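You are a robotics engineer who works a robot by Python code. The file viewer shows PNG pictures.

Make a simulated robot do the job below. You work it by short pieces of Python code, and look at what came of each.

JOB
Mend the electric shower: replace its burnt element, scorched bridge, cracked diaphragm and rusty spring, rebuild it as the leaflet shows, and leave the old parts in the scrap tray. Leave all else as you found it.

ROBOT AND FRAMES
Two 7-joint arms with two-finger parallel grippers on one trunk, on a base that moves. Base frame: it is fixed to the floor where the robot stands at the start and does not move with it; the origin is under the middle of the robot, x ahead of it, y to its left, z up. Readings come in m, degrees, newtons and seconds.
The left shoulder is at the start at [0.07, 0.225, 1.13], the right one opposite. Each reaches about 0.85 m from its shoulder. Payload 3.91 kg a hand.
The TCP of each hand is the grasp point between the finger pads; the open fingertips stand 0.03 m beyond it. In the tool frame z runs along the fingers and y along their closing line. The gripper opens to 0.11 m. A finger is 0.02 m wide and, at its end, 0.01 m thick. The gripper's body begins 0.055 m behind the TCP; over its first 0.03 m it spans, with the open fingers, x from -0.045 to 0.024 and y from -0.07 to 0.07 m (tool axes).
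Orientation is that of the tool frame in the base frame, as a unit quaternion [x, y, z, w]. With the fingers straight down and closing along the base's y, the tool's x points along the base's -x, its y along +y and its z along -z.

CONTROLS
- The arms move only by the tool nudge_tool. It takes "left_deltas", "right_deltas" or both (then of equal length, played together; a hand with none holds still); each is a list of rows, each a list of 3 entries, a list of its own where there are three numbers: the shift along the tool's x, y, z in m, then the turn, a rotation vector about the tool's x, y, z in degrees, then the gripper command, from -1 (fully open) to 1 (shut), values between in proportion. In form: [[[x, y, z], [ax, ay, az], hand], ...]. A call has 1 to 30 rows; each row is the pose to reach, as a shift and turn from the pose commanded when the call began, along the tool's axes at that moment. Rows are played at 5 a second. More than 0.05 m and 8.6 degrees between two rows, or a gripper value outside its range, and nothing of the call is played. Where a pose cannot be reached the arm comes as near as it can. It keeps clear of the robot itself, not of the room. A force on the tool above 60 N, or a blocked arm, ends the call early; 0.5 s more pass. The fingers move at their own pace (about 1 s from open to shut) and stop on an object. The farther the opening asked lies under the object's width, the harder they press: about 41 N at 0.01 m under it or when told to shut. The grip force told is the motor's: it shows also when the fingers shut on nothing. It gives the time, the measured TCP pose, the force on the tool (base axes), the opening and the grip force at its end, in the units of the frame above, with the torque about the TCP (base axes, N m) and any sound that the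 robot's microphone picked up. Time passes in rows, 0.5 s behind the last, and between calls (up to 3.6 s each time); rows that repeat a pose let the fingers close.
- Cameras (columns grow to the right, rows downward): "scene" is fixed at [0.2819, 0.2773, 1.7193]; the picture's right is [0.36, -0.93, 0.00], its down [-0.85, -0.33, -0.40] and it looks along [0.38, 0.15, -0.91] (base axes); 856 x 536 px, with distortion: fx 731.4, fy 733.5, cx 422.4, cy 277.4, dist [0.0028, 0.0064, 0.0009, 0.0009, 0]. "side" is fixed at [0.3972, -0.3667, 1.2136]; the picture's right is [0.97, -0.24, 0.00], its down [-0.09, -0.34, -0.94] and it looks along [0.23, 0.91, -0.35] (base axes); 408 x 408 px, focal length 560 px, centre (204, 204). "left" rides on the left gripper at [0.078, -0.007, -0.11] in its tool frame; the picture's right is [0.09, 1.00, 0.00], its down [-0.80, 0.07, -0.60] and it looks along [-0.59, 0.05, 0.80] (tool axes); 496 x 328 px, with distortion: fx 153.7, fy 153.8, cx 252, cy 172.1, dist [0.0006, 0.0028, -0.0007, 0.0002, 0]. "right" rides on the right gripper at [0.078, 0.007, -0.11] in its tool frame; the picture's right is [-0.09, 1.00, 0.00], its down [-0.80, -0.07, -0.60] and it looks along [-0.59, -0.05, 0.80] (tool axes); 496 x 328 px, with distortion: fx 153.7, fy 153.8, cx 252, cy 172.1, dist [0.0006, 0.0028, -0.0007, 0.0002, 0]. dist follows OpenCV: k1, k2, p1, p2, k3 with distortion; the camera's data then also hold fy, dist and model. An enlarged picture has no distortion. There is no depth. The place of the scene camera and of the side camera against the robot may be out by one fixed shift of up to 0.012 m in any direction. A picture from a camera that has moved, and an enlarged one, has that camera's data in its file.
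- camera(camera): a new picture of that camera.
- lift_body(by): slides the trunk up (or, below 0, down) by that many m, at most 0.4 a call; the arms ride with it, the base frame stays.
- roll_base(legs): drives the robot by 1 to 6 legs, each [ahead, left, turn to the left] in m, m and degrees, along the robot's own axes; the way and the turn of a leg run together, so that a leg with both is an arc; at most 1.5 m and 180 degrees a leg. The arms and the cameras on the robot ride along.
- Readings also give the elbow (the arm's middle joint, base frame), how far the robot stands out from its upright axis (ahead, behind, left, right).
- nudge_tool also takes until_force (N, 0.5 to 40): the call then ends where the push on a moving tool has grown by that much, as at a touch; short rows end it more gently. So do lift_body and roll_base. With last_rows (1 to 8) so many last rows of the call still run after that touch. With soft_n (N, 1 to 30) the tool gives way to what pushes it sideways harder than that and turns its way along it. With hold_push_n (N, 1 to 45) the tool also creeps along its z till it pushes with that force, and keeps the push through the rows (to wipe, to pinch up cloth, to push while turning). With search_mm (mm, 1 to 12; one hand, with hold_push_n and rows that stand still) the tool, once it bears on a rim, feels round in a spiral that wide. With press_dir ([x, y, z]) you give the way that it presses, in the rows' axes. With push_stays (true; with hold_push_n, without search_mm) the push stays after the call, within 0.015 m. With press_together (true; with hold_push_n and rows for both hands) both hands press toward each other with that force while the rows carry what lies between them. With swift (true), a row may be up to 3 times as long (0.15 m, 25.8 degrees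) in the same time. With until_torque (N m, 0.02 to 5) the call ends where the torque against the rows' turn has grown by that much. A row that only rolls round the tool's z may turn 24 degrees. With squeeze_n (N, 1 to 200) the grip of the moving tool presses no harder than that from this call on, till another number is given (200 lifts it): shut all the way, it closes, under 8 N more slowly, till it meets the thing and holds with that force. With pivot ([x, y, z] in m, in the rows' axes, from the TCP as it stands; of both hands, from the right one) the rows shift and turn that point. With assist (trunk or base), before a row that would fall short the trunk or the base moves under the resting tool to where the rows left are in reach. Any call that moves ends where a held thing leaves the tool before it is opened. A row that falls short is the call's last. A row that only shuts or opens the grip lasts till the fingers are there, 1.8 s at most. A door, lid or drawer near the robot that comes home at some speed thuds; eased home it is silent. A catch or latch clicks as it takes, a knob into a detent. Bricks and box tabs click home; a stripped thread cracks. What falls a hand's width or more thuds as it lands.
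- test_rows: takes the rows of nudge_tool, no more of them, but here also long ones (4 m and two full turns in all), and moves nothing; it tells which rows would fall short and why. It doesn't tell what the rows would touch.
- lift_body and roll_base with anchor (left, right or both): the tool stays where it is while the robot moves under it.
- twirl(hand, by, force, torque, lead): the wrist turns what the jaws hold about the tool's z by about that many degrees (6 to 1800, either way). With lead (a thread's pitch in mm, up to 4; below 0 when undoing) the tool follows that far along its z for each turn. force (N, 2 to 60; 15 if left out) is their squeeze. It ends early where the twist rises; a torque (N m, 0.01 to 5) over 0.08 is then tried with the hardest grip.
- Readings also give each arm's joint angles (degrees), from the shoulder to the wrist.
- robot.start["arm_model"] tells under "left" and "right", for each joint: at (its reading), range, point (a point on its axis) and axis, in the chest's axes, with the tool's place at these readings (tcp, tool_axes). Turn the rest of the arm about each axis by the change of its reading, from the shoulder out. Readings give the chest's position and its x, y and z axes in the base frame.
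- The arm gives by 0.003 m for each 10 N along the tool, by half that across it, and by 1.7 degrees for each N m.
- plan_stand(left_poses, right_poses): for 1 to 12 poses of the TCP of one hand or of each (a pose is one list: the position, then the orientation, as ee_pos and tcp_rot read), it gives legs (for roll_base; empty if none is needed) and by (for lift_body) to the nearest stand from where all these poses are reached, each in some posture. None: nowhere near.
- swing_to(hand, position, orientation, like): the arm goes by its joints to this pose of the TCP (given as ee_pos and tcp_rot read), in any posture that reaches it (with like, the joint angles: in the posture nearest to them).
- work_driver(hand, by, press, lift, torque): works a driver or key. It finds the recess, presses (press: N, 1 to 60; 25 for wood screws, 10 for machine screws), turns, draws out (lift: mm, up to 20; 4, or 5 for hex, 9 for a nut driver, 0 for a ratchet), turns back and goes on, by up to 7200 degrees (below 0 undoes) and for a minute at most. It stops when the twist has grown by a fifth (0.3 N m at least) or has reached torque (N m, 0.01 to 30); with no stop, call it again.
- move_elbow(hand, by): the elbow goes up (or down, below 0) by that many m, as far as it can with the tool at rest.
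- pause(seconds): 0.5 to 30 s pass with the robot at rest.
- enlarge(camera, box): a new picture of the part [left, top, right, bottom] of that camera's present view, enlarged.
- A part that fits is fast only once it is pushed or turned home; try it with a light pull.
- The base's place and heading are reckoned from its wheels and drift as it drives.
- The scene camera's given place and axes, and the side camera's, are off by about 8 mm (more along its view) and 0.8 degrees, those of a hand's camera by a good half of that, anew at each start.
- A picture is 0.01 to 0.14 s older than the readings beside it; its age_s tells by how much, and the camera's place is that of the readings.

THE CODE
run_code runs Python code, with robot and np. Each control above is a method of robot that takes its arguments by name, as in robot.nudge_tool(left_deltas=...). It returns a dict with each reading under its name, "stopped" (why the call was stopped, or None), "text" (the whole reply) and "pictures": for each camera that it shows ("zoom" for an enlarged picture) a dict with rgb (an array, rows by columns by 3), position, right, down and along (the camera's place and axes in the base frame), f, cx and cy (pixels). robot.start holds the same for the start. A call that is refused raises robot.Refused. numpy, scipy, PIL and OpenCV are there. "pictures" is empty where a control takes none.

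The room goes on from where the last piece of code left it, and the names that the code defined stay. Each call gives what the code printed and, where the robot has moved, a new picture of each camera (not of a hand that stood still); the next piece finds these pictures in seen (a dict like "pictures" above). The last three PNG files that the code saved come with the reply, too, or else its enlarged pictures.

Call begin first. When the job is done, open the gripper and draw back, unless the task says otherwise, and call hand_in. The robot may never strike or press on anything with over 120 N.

Request:
begin()

```text
The code runs in /workdir/runs/start0.
time_s: 0.0
left_ee_pos: [0.3328, 0.3894, 1.063]
left_tcp_rot: [0.001, 1.0, -0.001, -0.001]
left_force: [0.6, 0.0, -0.5]
left_moment: [-0.01, 0.01, -0.01]
left_grip_width: 0.1099
left_gripper_force: 0.1
left_joint angles: [14.4, 130.3, 2.5, 122.3, -82.3, 42.7, 121.0]
left_elbow: [0.0406, 0.4542, 1.3201]
right_ee_pos: [0.4394, 0.0626, 1.0567]
right_tcp_rot: [0.0, 1.0, -0.001, 0.0]
right_force: [1.1, -0.6, -0.3]
right_moment: [-0.02, 0.03, 0.06]
right_grip_width: 0.1099
right_gripper_force: 0.1
right_joint angles: [147.0, -4.0, -123.3, 90.4, -50.0, 56.4, -172.1]
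right_elbow: [0.242, -0.1884, 1.3746]
trunk travel left (down, up): [-0.625, 0.315]
robot x, y, heading: [0.0027, -0.0009, 0.1]
stands out: [0.485, 0.265, 0.536, 0.285]
chest position: [0.0026, 0.0014, 1.1307]
chest axes: [[1.0, 0.0, -0.0029], [0.0, 1.0, -0.002], [0.0029, 0.002, 1.0]]
at 0 s; pictures: scene, right, left, side
```

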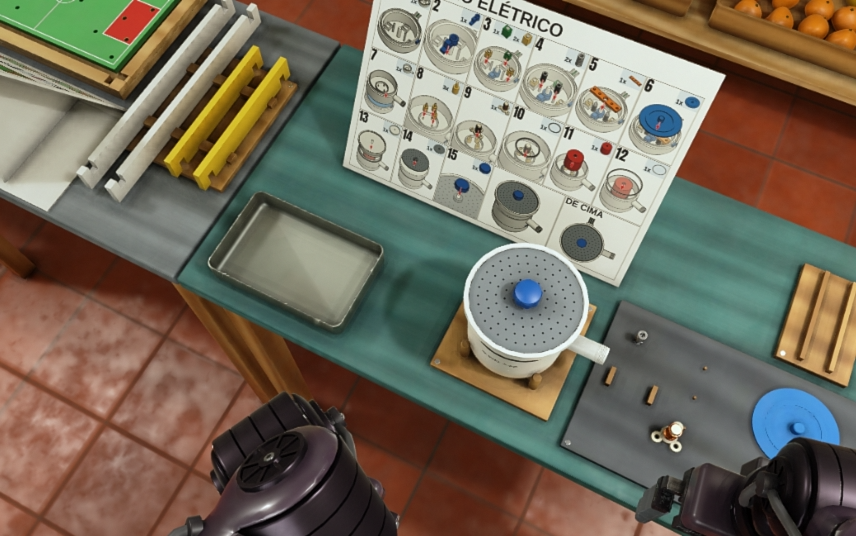

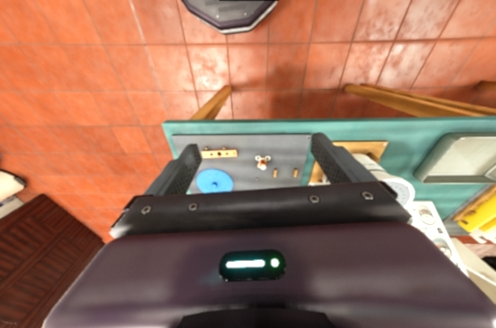

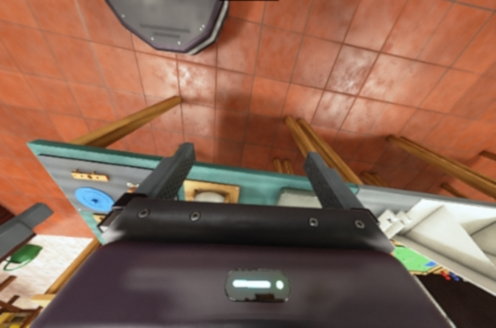

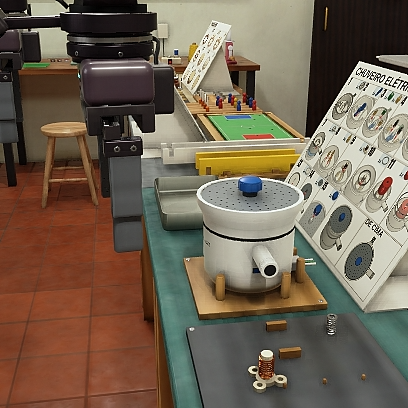

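```python
from PIL import Image
import os
print(os.getcwd())
print(robot.start.keys())
def sv(p,name):
    Image.fromarray(p['rgb']).save(name)
for i,b in enumerate([[350,0,550,125],[520,20,720,170],[340,60,540,220]]):
    r=robot.enlarge(camera='scene',box=b)
    print(r['text']); p=r['pictures']['zoom']; print(p['rgb'].shape,{k:v for k,v in p.items() if k!='rgb'})
    sv(p,f'z{i}.png')
```

```text
/workdir/runs/start0
dict_keys(['stopped', 'text', 'time_s', 'left_ee_pos', 'left_tcp_rot', 'left_force', 'left_moment', 'left_grip_width', 'left_gripper_force', 'left_joint angles', 'left_elbow', 'right_ee_pos', 'right_tcp_rot', 'right_force', 'right_moment', 'right_grip_width', 'right_gripper_force', 'right_joint angles', 'right_elbow', 'trunk travel left (down, up)', 'robot x, y, heading', 'stands out', 'chest position', 'chest axes', 'pictures', 'arm_model'])
4.28 times; it has an f, cx and cy of its own
(537, 856, 3) {'position': array([0.2819, 0.2773, 1.7193]), 'right': array([ 0.3608, -0.9326,  0.    ]), 'down': array([-0.8531, -0.33  , -0.4042]), 'along': array([ 0.377 ,  0.1458, -0.9147]), 'f': 3129.4, 'cx': 310.1, 'cy': 1184.5, 'age_s': 0.053}
3.59 times; it has an f, cx and cy of its own
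(537, 856, 3) {'position': array([0.2819, 0.2773, 1.7193]), 'right': array([ 0.3608, -0.9326,  0.    ]), 'down': array([-0.8531, -0.33  , -0.4042]), 'along': array([ 0.377 ,  0.1458, -0.9147]), 'f': 2624.3, 'cx': -280.1, 'cy': 920.8, 'age_s': 0.053}
3.36 times; it has an f, cx and cy of its own
(537, 856, 3) {'position': array([0.2819, 0.2773, 1.7193]), 'right': array([ 0.3608, -0.9326,  0.    ]), 'down': array([-0.8531, -0.33  , -0.4042]), 'along': array([ 0.377 ,  0.1458, -0.9147]), 'f': 2457.7, 'cx': 368.9, 'cy': 728.9, 'age_s': 0.053}
at 0 s; pictures: z0.png, z1.png, z2.png
```

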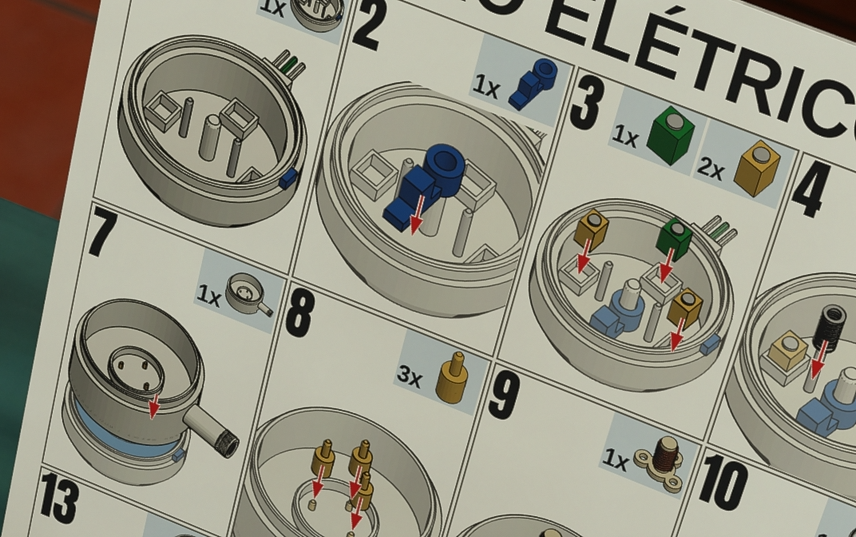

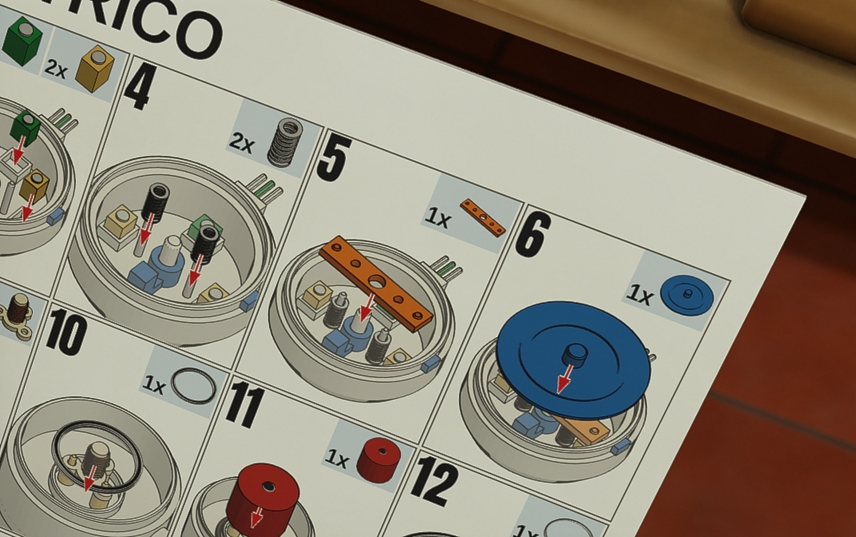

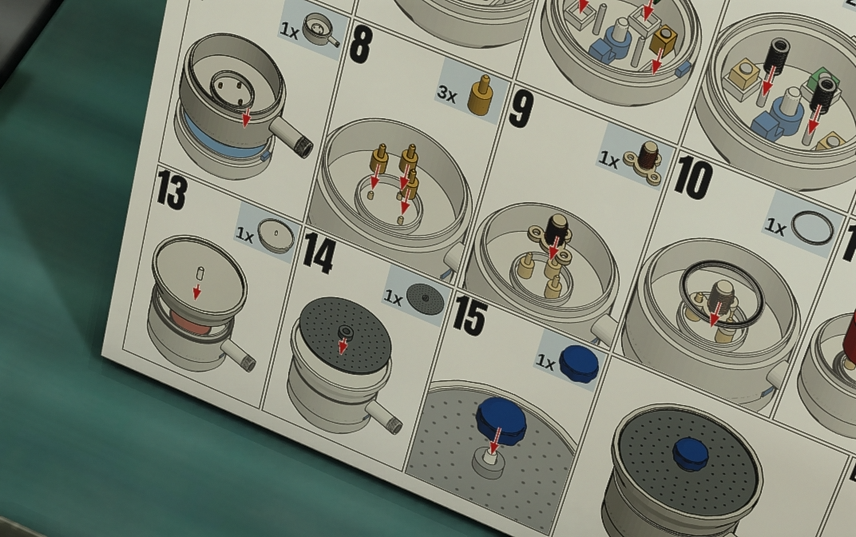

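```python
import cv2
def zoom(cam,box,name=None):
    r=robot.enlarge(camera=cam,box=[int(x) for x in box]); p=r['pictures']['zoom']
    if name: sv(p,name)
    return p
zoom('scene',[480,110,690,290],'a.png');zoom('scene',[410,230,640,430],'b.png');zoom('scene',[560,290,856,480],'c.png')
print(robot.start['arm_model'])
```

```text
{'left': {'at': [14.41, 130.29, 2.55, 122.35, -82.3, 42.72, 121.0], 'range': [[-66.0, 170.0], [-23.0, 147.0], [-147.0, 147.0], [2.0, 144.0], [-84.0, 84.0], [-115.0, 115.0], [-172.0, 172.0]], 'point': [[0.0667, 0.1527, 0.0007], [0.0667, 0.2227, 0.0008], [0.052, 0.2913, 0.0573], [0.037, 0.4506, 0.1947], [0.3001, 0.34, 0.1811], [0.3265, 0.3838, 0.1263], [0.3268, 0.3839, 0.0713]], 'axis': [[0.0, -1.0, -0.002], [0.9678, -0.0005, 0.2517], [0.1628, -0.7616, -0.6273], [0.2349, 0.6474, -0.725], [-0.3752, -0.6277, -0.6821], [-0.8572, 0.5151, -0.0025], [-0.0047, -0.003, 1.0]], 'slides': [False, False, False, False, False, False, False], 'tcp': [0.3274, 0.3843, -0.0637], 'tool_axes': [[-1.0, 0.0, -0.0047], [0.0, 1.0, 0.003], [0.0047, 0.003, -1.0]]}, 'right': {'at': [147.0, -4.03, -123.31, 90.38, -50.01, 56.42, -172.05], 'range': [[-66.0, 170.0], [-23.0, 147.0], [-147.0, 147.0], [2.0, 144.0], [-84.0, 84.0], [-115.0, 115.0], [-172.0, 172.0]], 'point': [[0.0667, -0.1573, 0.0001], [0.0667, -0.2273, -0.0001], [0.1154, -0.2211, 0.0754], [0.2375, -0.19, 0.2445], [0.3698, 0.0491, 0.1612], [0.4319, 0.0579, 0.1201], [0.4322, 0.0581, 0.0651]], 'axis': [[0.0, -1.0, -0.002], [0.8402, 0.0011, -0.5422], [0.5409, 0.0685, 0.8383], [-0.7231, 0.5469, 0.4219], [0.5437, 0.074, 0.836], [-0.1384, 0.9904, 0.0023], [0.0049, 0.003, -1.0]], 'slides': [False, False, False, False, False, False, False], 'tcp': [0.4328, 0.0585, -0.0699], 'tool_axes': [[-1.0, -0.0001, -0.0049], [-0.0001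, 1.0, 0.003], [0.0049, 0.003, -1.0]]}}
at 0 s; pictures: a.png, b.png, c.png
```

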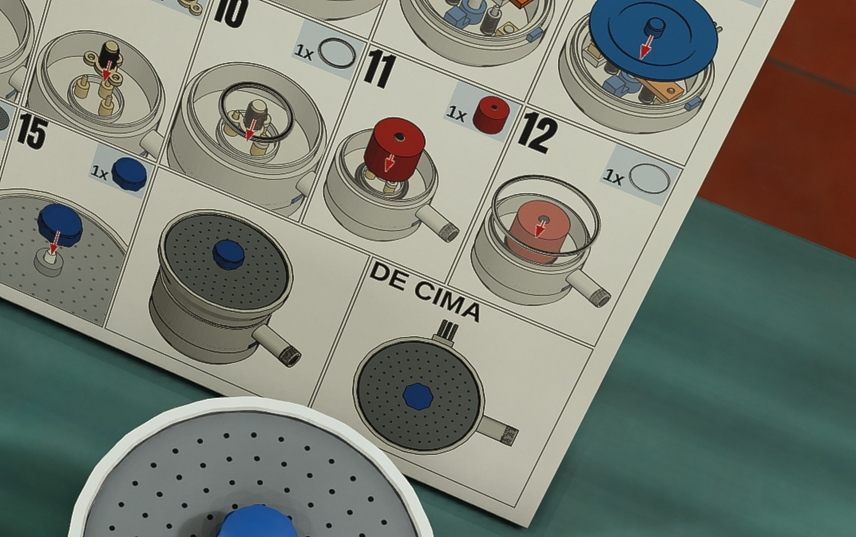

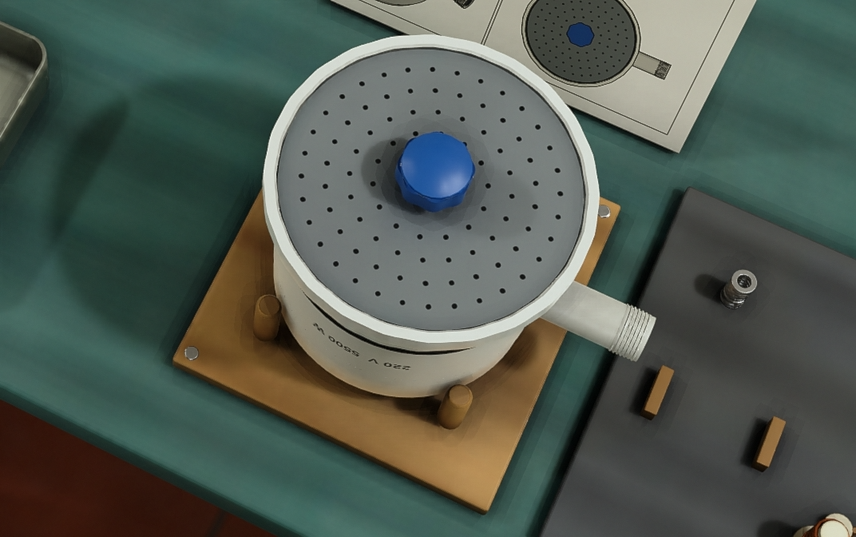

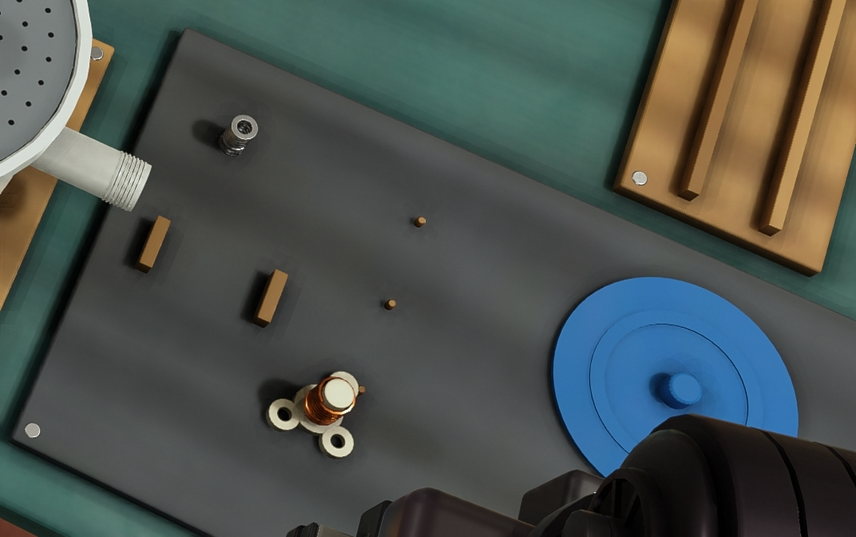

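```python
S=robot.start['pictures']['scene']
print({k:v for k,v in S.items() if k!='rgb'})
def mosaic(cam,box,sc=6,P0=None):
    P0=P0 or robot.camera(camera=cam)['pictures'][cam]
    H,W=P0['rgb'].shape[:2]
    x0,y0,x1,y1=box
    out=np.zeros(((y1-y0)*sc,(x1-x0)*sc,3),np.uint8)
    tw,th=W//sc,H//sc
    f=P0['f']*sc; cx=(P0['cx']-x0)*sc; cy=(P0['cy']-y0)*sc
    for y in range(y0,y1,th-10):
        for x in range(x0,x1,tw-10):
            xx=min(max(x-4,0),W-tw); yy=min(max(y-4,0),H-th)
            p=zoom(cam,[xx,yy,xx+tw,yy+th])
            s=f/p['f']
            M=np.array([[s,0,cx-s*p['cx']],[0,s,cy-s*p['cy']]])
            w=cv2.warpAffine(p['rgb'],M,(out.shape[1],out.shape[0]))
            m=cv2.warpAffine(np.ones(p['rgb'].shape[:2],np.uint8)*255,M,(out.shape[1],out.shape[0]))
            m=cv2.erode(m,np.ones((5,5),np.uint8))>250
            out[m]=w[m]
    d=dict(p); d.update(rgb=out,f=f,cx=cx,cy=cy)
    return d
LF=mosaic('scene',[335,0,735,300])
src=(np.float32([[385,-52],[726,75],[619,287],[343,166]])-[335,0])*6
# top left corner is estimated
src[0]=(np.float32([382,-43])-[335,0])*6
Hm=cv2.getPerspectiveTransform(np.float32(src),np.float32([[0,0],[2400,0],[2400,1600],[0,1600]]))
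R=cv2.warpPerspective(LF['rgb'],Hm,(2400,1600),flags=cv2.INTER_CUBIC)
Image.fromarray(R[100:1150,:1250]).save('a.png');Image.fromarray(R[100:1150,1150:]).save('b.png');Image.fromarray(R[1050:,:]).save('c.png')
```

```text
{'position': array([0.2819, 0.2773, 1.7193]), 'right': array([ 0.3608, -0.9326,  0.    ]), 'down': array([-0.8531, -0.33  , -0.4042]), 'along': array([ 0.377 ,  0.1458, -0.9147]), 'f': 731.4, 'cx': 422.4, 'cy': 277.4, 'fy': 733.5, 'dist': array([0.0028, 0.0064, 0.0009, 0.0009, 0.    ]), 'model': 'radial', 'age_s': 0.053}
at 0 s; pictures: a.png, b.png
```

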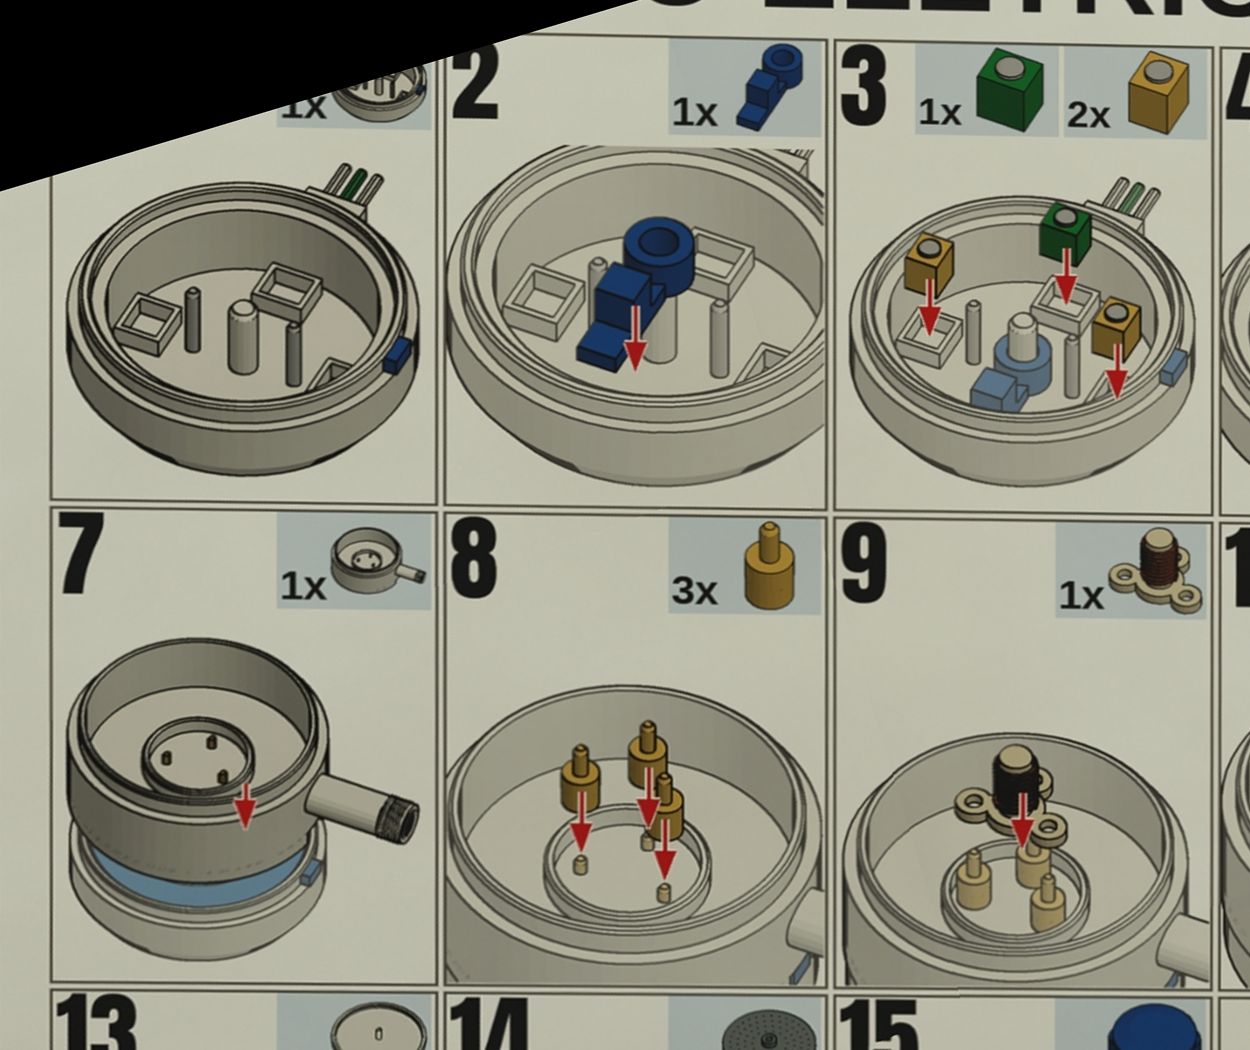

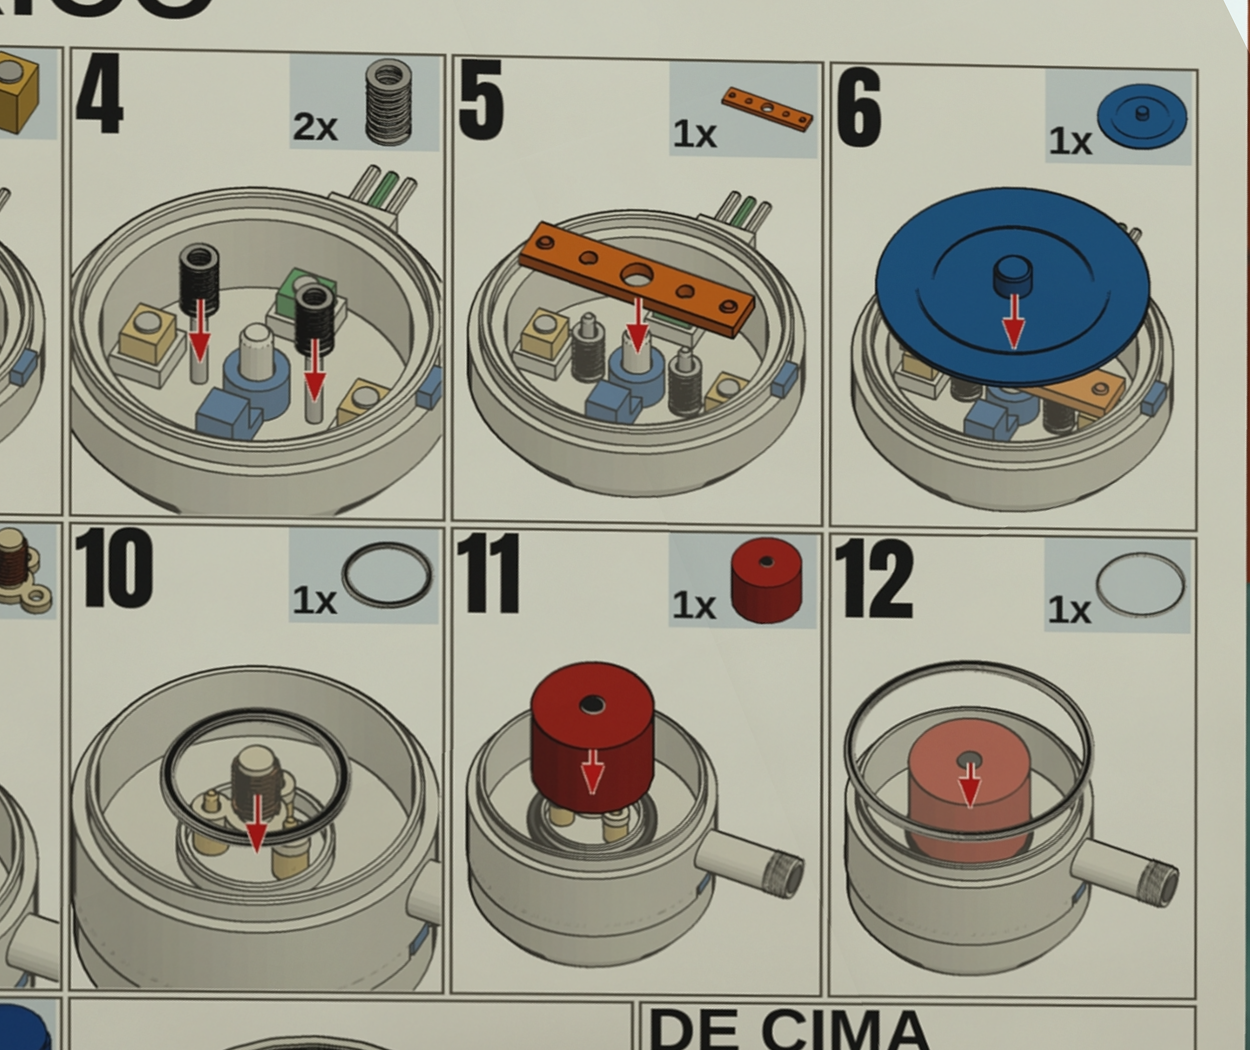

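View /workdir/runs/start0/c.png

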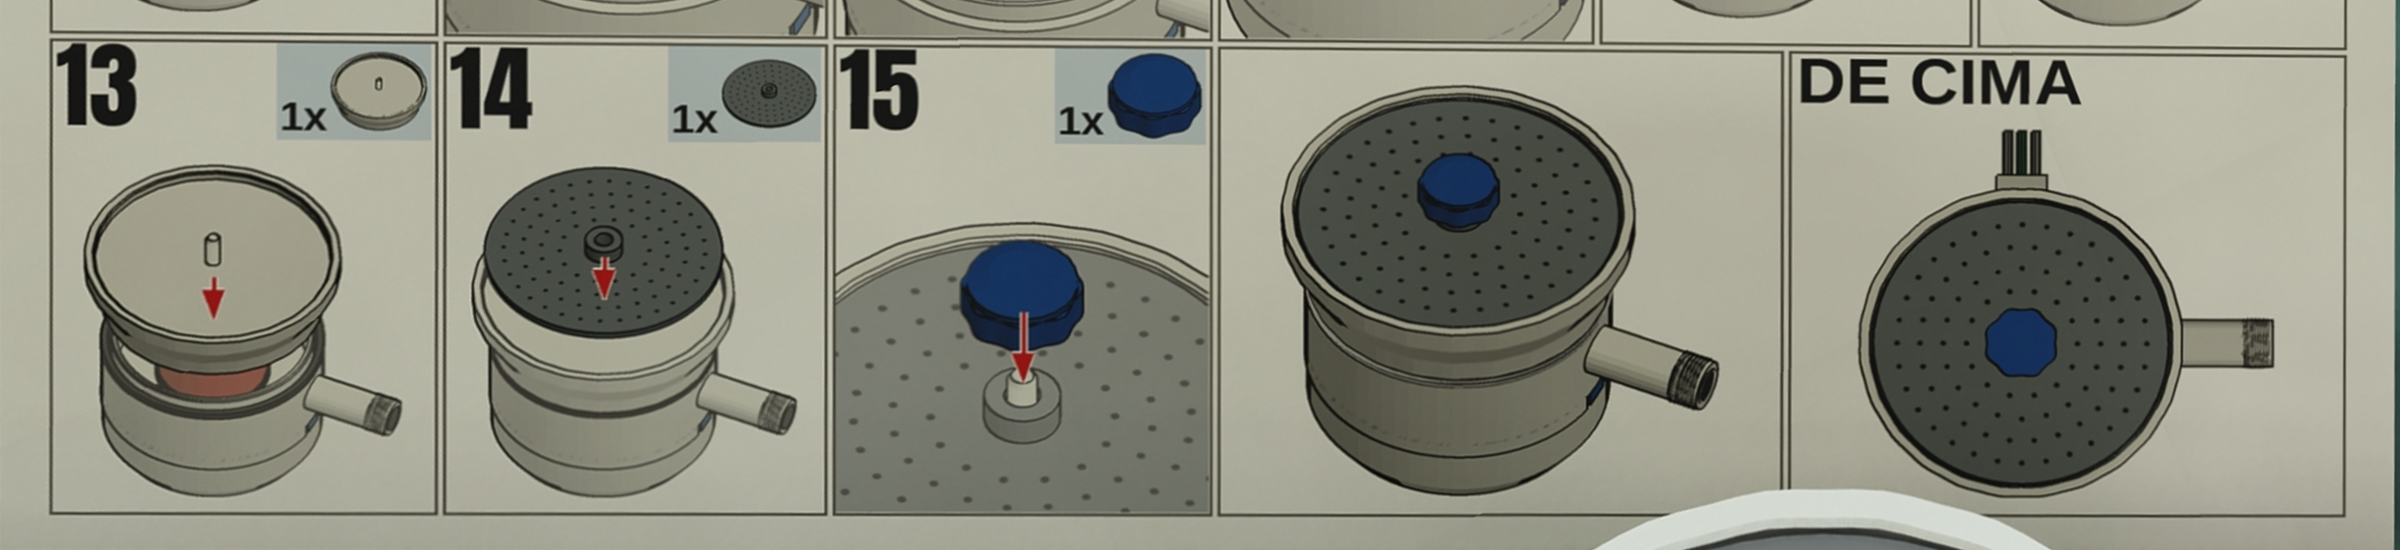

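```python
M=mosaic('side',[170,160,408,408],sc=5); sv(M,'a.png'); print({k:v for k,v in M.items() if k!='rgb'})
zoom('right',[150,110,400,250],'b.png');
```

```text
{'position': array([ 0.3972, -0.3667,  1.2136]), 'right': array([ 0.9699, -0.2434,  0.    ]), 'down': array([-0.0855, -0.3408, -0.9362]), 'along': array([ 0.2279,  0.9081, -0.3514]), 'f': 2802.5, 'cx': 170.0, 'cy': 220.0, 'age_s': 0.038}
at 0 s; pictures: a.png, b.png
```

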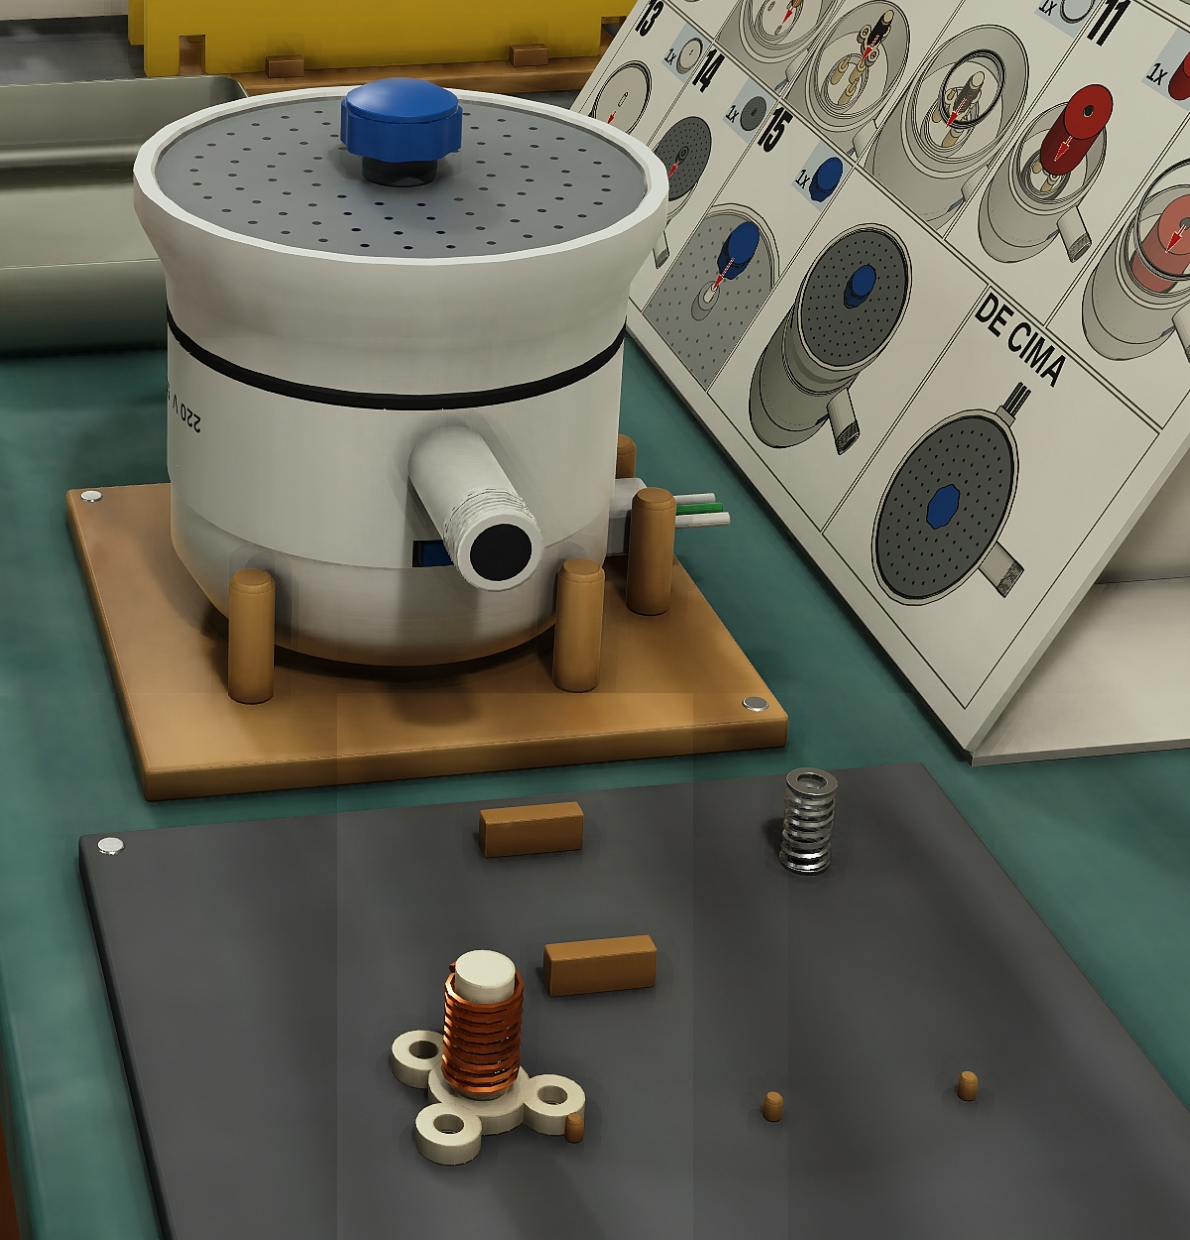

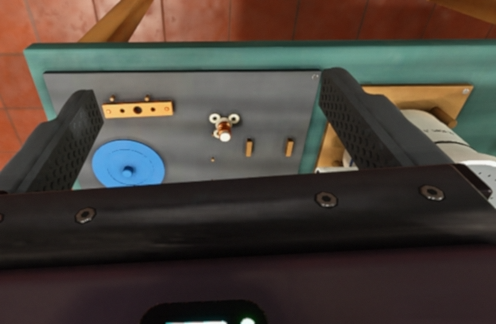

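```python
from scipy.spatial.transform import Rotation as Rot
np.set_printoptions(precision=4,suppress=True,linewidth=160)
def ray(P,u,v):
    x=(u-P['cx'])/P['f']; y=(v-P['cy'])/P.get('fy',P['f'])
    if P.get('dist') is not None:
        q=cv2.undistortPoints(np.array([[[x,y]]],float),np.eye(3),np.array(P['dist'],float))[0,0]; x,y=q
    d=np.array(P['along'])+x*np.array(P['right'])+y*np.array(P['down'])
    return np.array(P['position']),d/np.linalg.norm(d)
def plane(P,u,v,z):
    o,d=ray(P,u,v); return o+d*(z-o[2])/d[2]
def tri(*obs):
    A=np.zeros((3,3));b=np.zeros(3);rs=[]
    for P,u,v in obs:
        o,d=ray(P,u,v);M=np.eye(3)-np.outer(d,d);A+=M;b+=M@o;rs.append((o,M))
    X=np.linalg.solve(A,b)
    return X,np.array([np.linalg.norm(M@(X-o)) for o,M in rs])
def proj(P,X):
    d=np.array(X)-P['position'];z=d@P['along'];x=d@P['right']/z;y=d@P['down']/z
    if P.get('dist') is not None:
        k1,k2,p1,p2,k3=P['dist'];r2=x*x+y*y;c=1+k1*r2+k2*r2**2+k3*r2**3
        x,y=x*c+2*p1*x*y+p2*(r2+2*x*x),y*c+p1*(r2+2*y*y)+2*p2*x*y
    return np.array([P['cx']+P['f']*x,P['cy']+P.get('fy',P['f'])*y]).T
SD0=M
Zb=zoom('scene',[410,230,640,430]);Zc=zoom('scene',[560,290,856,480])
for n,o in dict(knob=[(Zb,436,166),(SD0,402,95)],rivFL=[(Zb,191,353),(SD0,91,496)],rivBR=[(Zb,603,211),(SD0,756,704)],spring=[(Zc,244,127),(SD0,811,782)],
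  elem=[(Zc,339,393),(SD0,485,968)],matriv=[(Zc,32,430),(SD0,110,845)],peg1=[(Zc,421,220),(SD0,968,1076)],peg2=[(Zc,391,302),(SD0,773,1097)],
  matBL=[(Zc,186,29),(SD0,921,763)],leaf=[(Zb,679,152),(SD0,972,764)]).items():
    print(n,*tri(*o))
for n,(u,v) in dict(rimL=(263,185),rimR=(599,185),rimT=(430,35),rimB=(430,343),kL=(396,172),kR=(475,172)).items(): print(n,plane(Zb,u,v,1.0))
```

```text
knob [0.6146 0.2801 0.9897] [0.0063 0.0063]
rivFL [0.5487 0.3583 0.8471] [0.0067 0.0067]
rivBR [0.6852 0.1992 0.8478] [0.0069 0.0069]
spring [0.6654 0.1315 0.8691] [0.0067 0.0067]
elem [0.5635 0.0695 0.8798] [0.0073 0.0073]
matriv [0.5125 0.1786 0.8471] [0.0074 0.0074]
peg1 [0.6587 0.0464 0.8535] [0.0071 0.0071]
peg2 [0.6184 0.0507 0.8528] [0.0071 0.0071]
matBL [0.7119 0.1639 0.8476] [0.0072 0.0072]
leaf [0.7318 0.1722 0.8396] [0.0066 0.0066]
rimL [0.5709 0.3422 1.    ]
rimR [0.6187 0.2187 1.    ]
rimT [0.6576 0.3011 1.    ]
rimB [0.5328 0.2608 1.    ]
kL [0.5951 0.295  1.    ]
kR [0.6064 0.2659 1.    ]
at 0 s; pictures: 043_zoom.png, 044_zoom.png
```

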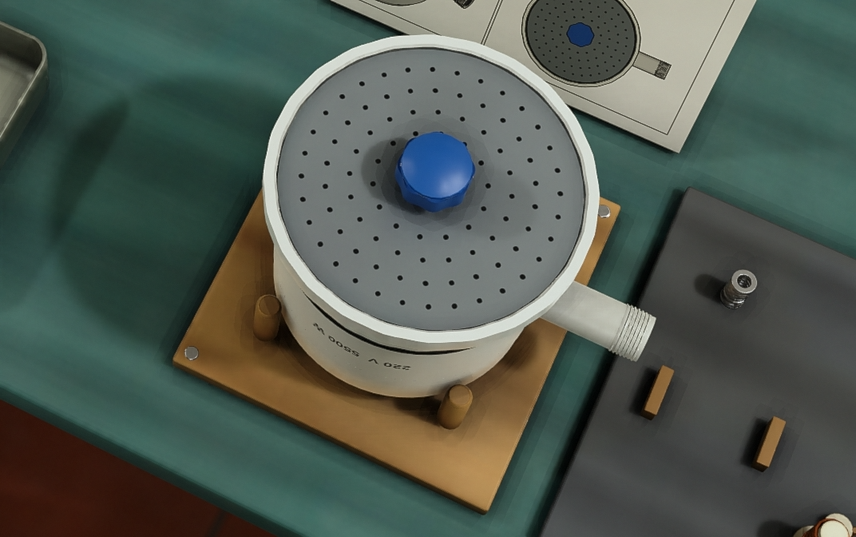

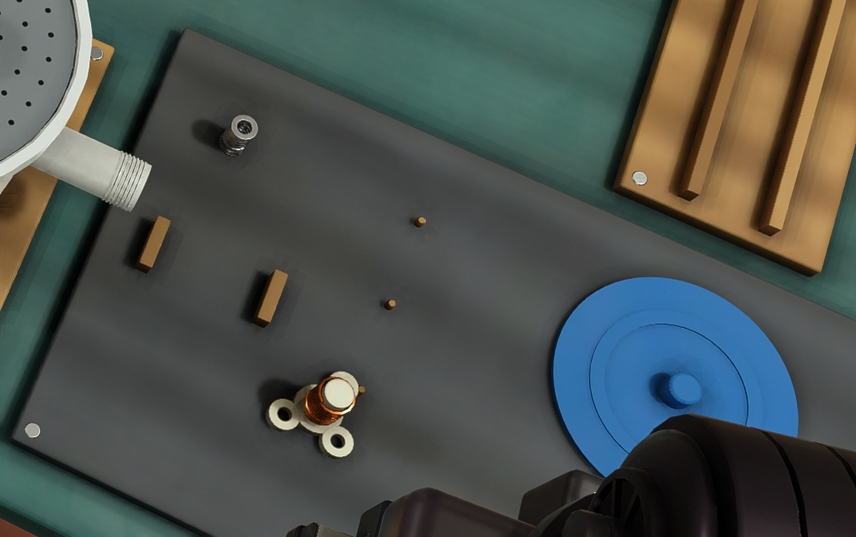

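```python
st=dict(robot.start); G={'left':-1.0,'right':-1.0}
def upd(r):
    global st
    st={**st,**{k:v for k,v in r.items()}}
    return r
def pos(h): return np.array(st[h+'_ee_pos'],float)
def rot(h): return Rot.from_quat(st[h+'_tcp_rot'])
def gw(w): return float(np.clip(1-2*w/0.11,-1,1))
def DOWN(yaw=0,tilt=0,roll=0):
    # yaw about base z; tilt>0: fingers point toward tool -x (away from the camera)
    return Rot.from_euler('z',yaw,degrees=True)*Rot.from_quat([0,1,0,0])*Rot.from_euler('y',-tilt,degrees=True)*Rot.from_euler('x',roll,degrees=True)
def yawof(h):
    e=(rot(h)*Rot.from_quat([0,1,0,0]).inv()).as_euler('ZYX',degrees=True); return e
def show(h,r=None):
    r=r or st
    print(h,'t',r['time_s'],'p',np.array(r[h+'_ee_pos']),'ypr',yawof(h).round(1),'F',r[h+'_force'],'M',r[h+'_moment'],'w',r[h+'_grip_width'],'gf',r[h+'_gripper_force'],'stop:',r['stopped'])
    known=('time_s','left_','right_','trunk travel','robot x','stands out','chest ','at ')
    for l in r['text'].split('\n'):
        if l.strip() and not l.startswith(known): print('   >',l)
def mkrows(h,p,R=None,g=None,step=0.025,astep=6,hold=1,n=None):
    p0,R0=pos(h),rot(h)
    d=R0.inv().apply(np.array(p)-p0); a=np.zeros(3) if R is None else (R0.inv()*R).as_rotvec(degrees=True)
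    n=n or int(max(1,np.ceil(np.linalg.norm(d)/step),np.ceil(np.linalg.norm(a)/astep)))
    g=G[h] if g is None else g
    rows=[[list(map(float,d*i/n)),list(map(float,a*i/n)),g] for i in range(1,n+1)]
    return rows+[rows[-1]]*hold
def go(h,p=None,R=None,w=None,step=0.025,astep=6,hold=1,quiet=False,**kw):
    p=pos(h) if p is None else np.array(p,float)
    if w is not None: G[h]=gw(w)
    while True:
        rows=mkrows(h,p,R,None,step,astep,hold)
        more=len(rows)>30
        r=upd(robot.nudge_tool(**{h+'_deltas':rows[:30]},**kw))
        if not more or r['stopped'] or len(rows)-hold<=30: break
    if not quiet or r['stopped']: show(h,r)
    return r
def rel(h,d,**kw): return go(h,pos(h)+np.array(d,float),**kw)
def grip(h,w,n=3,quiet=False,**kw):
    G[h]=gw(w); r=upd(robot.nudge_tool(**{h+'_deltas':[[[0,0,0],[0,0,0],G[h]]]*n},**kw))
    if not quiet: show(h,r)
    return r
def test(h,p,R=None):
    rows=mkrows(h,p,R,None,0.05,15,0)[:30]
    return robot.test_rows(**{h+'_deltas':rows})['text']
def cam(c): return robot.camera(camera=c)['pictures'][c]
for uv in [(175,283),(640,510),(342,46),(855,243),(208,265),(340,331),(384,250),(257,190)]: print(uv,plane(S,*uv,0.836))
go('left',[0.33,0.42,1.15]); go('right',[0.36,-0.15,1.15])
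print(st['text'])
```

```text
(175, 283) [0.521 0.719 0.836]
(640, 510) [0.4634 0.0779 0.836 ]
(342, 46) [0.9626 0.673  0.836 ]
(855, 243) [ 0.9031 -0.1058  0.836 ]
(208, 265) [0.5599 0.6907 0.836 ]
(340, 331) [0.5382 0.4894 0.836 ]
(384, 250) [0.6648 0.4807 0.836 ]
(257, 190) [0.6867 0.6812 0.836 ]
left t 1.6 p [0.3333 0.4176 1.1478] ypr [ 0.  -0.3 -0.1] F [0.1, -0.2, 0.1] M [-0.01, -0.03, 0.06] w 0.1099 gf 0.0 stop: None
   > left joints allow a turn about the tool's z of: [270.0, -60.0]
right t 4.2 p [ 0.389  -0.0636  1.1122] ypr [-0.5 -0.  -0.1] F [0.1, 0.1, -0.3] M [-0.04, 0.01, 0.0] w 0.1099 gf 0.1 stop: None
   > right hand out of reach, approached as far as the arm can: row 7 (row 7: joint 1, 7 at its end (1 is at the shoulder); short by 0.026 m and 0.0 degrees)
   > right joints allow a turn about the tool's z of: [360.0, 0.0]
time_s: 4.2
left_ee_pos: [0.3332, 0.4171, 1.1475]
left_tcp_rot: [0.0, 1.0, -0.001, 0.003]
left_force: [-0.2, 0.3, 0.3]
left_moment: [0.02, 0.0, 0.02]
left_grip_width: 0.1099
left_gripper_force: 0.1
left_joint angles: [14.1, 147.0, -1.9, 109.4, -83.1, 57.3, 104.8]
left_elbow: [0.0264, 0.3871, 1.3795]
right_ee_pos: [0.389, -0.0636, 1.1122]
right_tcp_rot: [0.004, 1.0, -0.001, 0.0]
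right_force: [0.1, 0.1, -0.3]
right_moment: [-0.04, 0.01, 0.0]
right_grip_width: 0.1099
right_gripper_force: 0.1
right_joint angles: [169.3, 13.3, -135.3, 112.8, -40.1, 63.0, -172.8]
right_elbow: [0.1375, -0.2795, 1.4186]
right hand out of reach, approached as far as the arm can: row 7 (row 7: joint 1, 7 at its end (1 is at the shoulder); short by 0.026 m and 0.0 degrees)
right joints allow a turn about the tool's z of: [360.0, 0.0]
trunk travel left (down, up): [-0.625, 0.315]
robot x, y, heading: [0.0027, -0.0009, 0.1]
stands out: [0.434, 0.265, 0.487, 0.349]
chest position: [0.0023, 0.0004, 1.1307]
chest axes: [[1.0, 0.0, -0.0024], [0.0, 1.0, -0.0013], [0.0024, 0.0013, 1.0]]
at 4 s; pictures: scene, right, left, side
```

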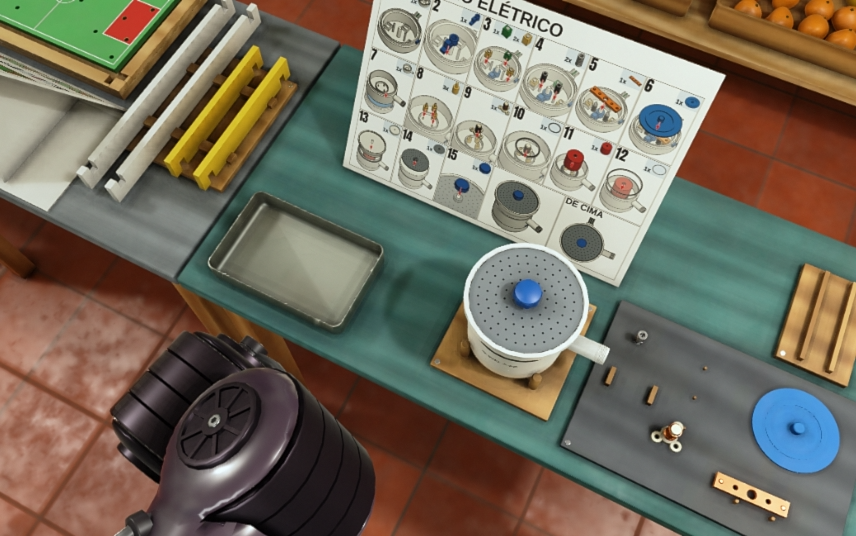

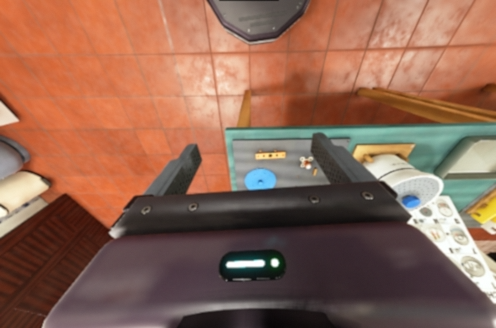

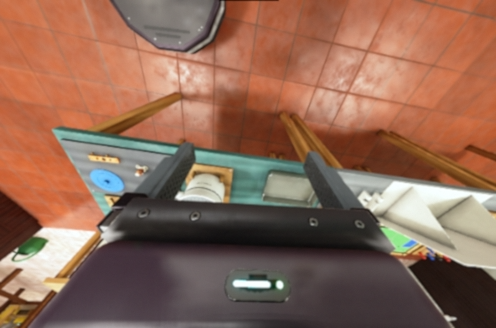

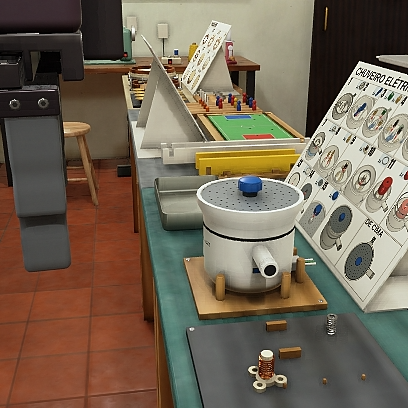

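```python
from scipy.optimize import least_squares
AM=robot.start['arm_model']
def fk(h,q):
    m=AM[h];R=np.eye(3);t=np.zeros(3);pts=[]
    for i in range(7):
        a=np.array(m['axis'][i]);a=a/np.linalg.norm(a);p=np.array(m['point'][i]);pts.append(R@p+t)
        Ri=Rot.from_rotvec(a*np.radians(q[i]-m['at'][i])).as_matrix()
        t=R@(p-Ri@p)+t;R=R@Ri
    return R@np.array(m['tcp'])+t,R@np.array(m['tool_axes']).T,pts
RG=np.array(AM['left']['range'])
def ik(h,p,R,chest,q0,wm=0.02):
    Rm=R.as_matrix();mid=RG.mean(1);hw=(RG[:,1]-RG[:,0])/2
    def f(q):
        a,B,_=fk(h,q)
        return np.r_[(a+chest-p)*10,Rot.from_matrix(Rm.T@B).as_rotvec()*3,wm*((q-mid)/hw)**3]
    s=least_squares(f,np.clip(q0,RG[:,0]+.1,RG[:,1]-.1),bounds=(RG[:,0],RG[:,1]),max_nfev=60)
    return s.x,np.linalg.norm(s.fun[:6]),np.minimum(s.x-RG[:,0],RG[:,1]-s.x).min(),fk(h,s.x)[2][3]+chest
for h in ['left','right']: print(fk(h,st[h+'_joint angles'])[0]+st['chest position'],pos(h))
rng=np.random.default_rng(0)
for cz in [1.13,1.28,1.4]:
  ch=np.array([0.18,0.12,cz])
  for h,p in [('left',[0.61,0.28,0.92]),('right',[0.61,0.28,0.92]),('right',[0.6,-0.1,0.9])]:
    sol=[]
    for k in range(8):
        q,e,m,el=ik(h,np.array(p),DOWN(0),ch,rng.uniform(RG[:,0],RG[:,1]))
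        if e<0.02 and not any(np.abs(q-s).max()<15 for s in sol): sol.append(q);print(cz,h,p,q.round(0),round(m),el.round(2))
Zm=zoom('scene',[640,370,856,536],'a.png');zoom('scene',[740,240,856,400],'b.png');
```

```text
[0.3287 0.4143 1.1514] [0.3332 0.4171 1.1475]
[ 0.3851 -0.0678  1.1148] [ 0.389  -0.0636  1.1122]
1.13 left [0.61, 0.28, 0.92] [ 124.   38. -121.  115.  -71.   20.  163.] 9 [0.46 0.51 1.26]
1.13 left [0.61, 0.28, 0.92] [-50. 145.  52. 116. -64.  23. 165.] 2 [0.45 0.5  1.28]
1.13 right [0.61, 0.28, 0.92] [ 106.  -19. -100.   63.  -83.   21.  172.] 0 [0.51 0.01 1.2 ]
1.13 right [0.61, 0.28, 0.92] [ 127.  -23. -125.   75.  -47.   45. -165.] 0 [0.47 0.02 1.29]
1.13 right [0.6, -0.1, 0.9] [ 123.   49. -124.  118.  -73.   15.  155.] 11 [ 0.43 -0.32  1.24]
1.28 left [0.61, 0.28, 0.92] [  94.   39. -113.  106.  -69.   -3.  156.] 15 [0.49 0.52 1.29]
1.28 right [0.61, 0.28, 0.92] [  25.  -22.  -47.   71.   19. -105.   33.] 1 [0.38 0.02 1.04]
1.28 right [0.6, -0.1, 0.9] [  89.   49. -112.  107.  -69.   -7.  147.] 15 [ 0.46 -0.32  1.27]
1.28 right [0.6, -0.1, 0.9] [-66. 146.  33. 111. -44.   5. 158.] 0 [ 0.49 -0.27  1.37]
1.4 left [0.61, 0.28, 0.92] [ 66.  37. -99.  90. -66. -19. 140.] 18 [0.48 0.51 1.3 ]
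1.4 left [0.61, 0.28, 0.92] [ -1.   3. -17.  96.  28. -95. -11.] 20 [0.26 0.35 1.1 ]
1.4 right [0.61, 0.28, 0.92] [ 29. -21. -40.  49. -37. -83.  81.] 2 [0.39 0.01 1.17]
1.4 right [0.6, -0.1, 0.9] [ -4.   2.  -8.  95.  29. -92. -21.] 23 [ 0.25 -0.11  1.1 ]
1.4 right [0.6, -0.1, 0.9] [ 59.  45. -93.  90. -64. -21. 130.] 20 [ 0.44 -0.31  1.28]
at 4 s; pictures: a.png, b.png
```

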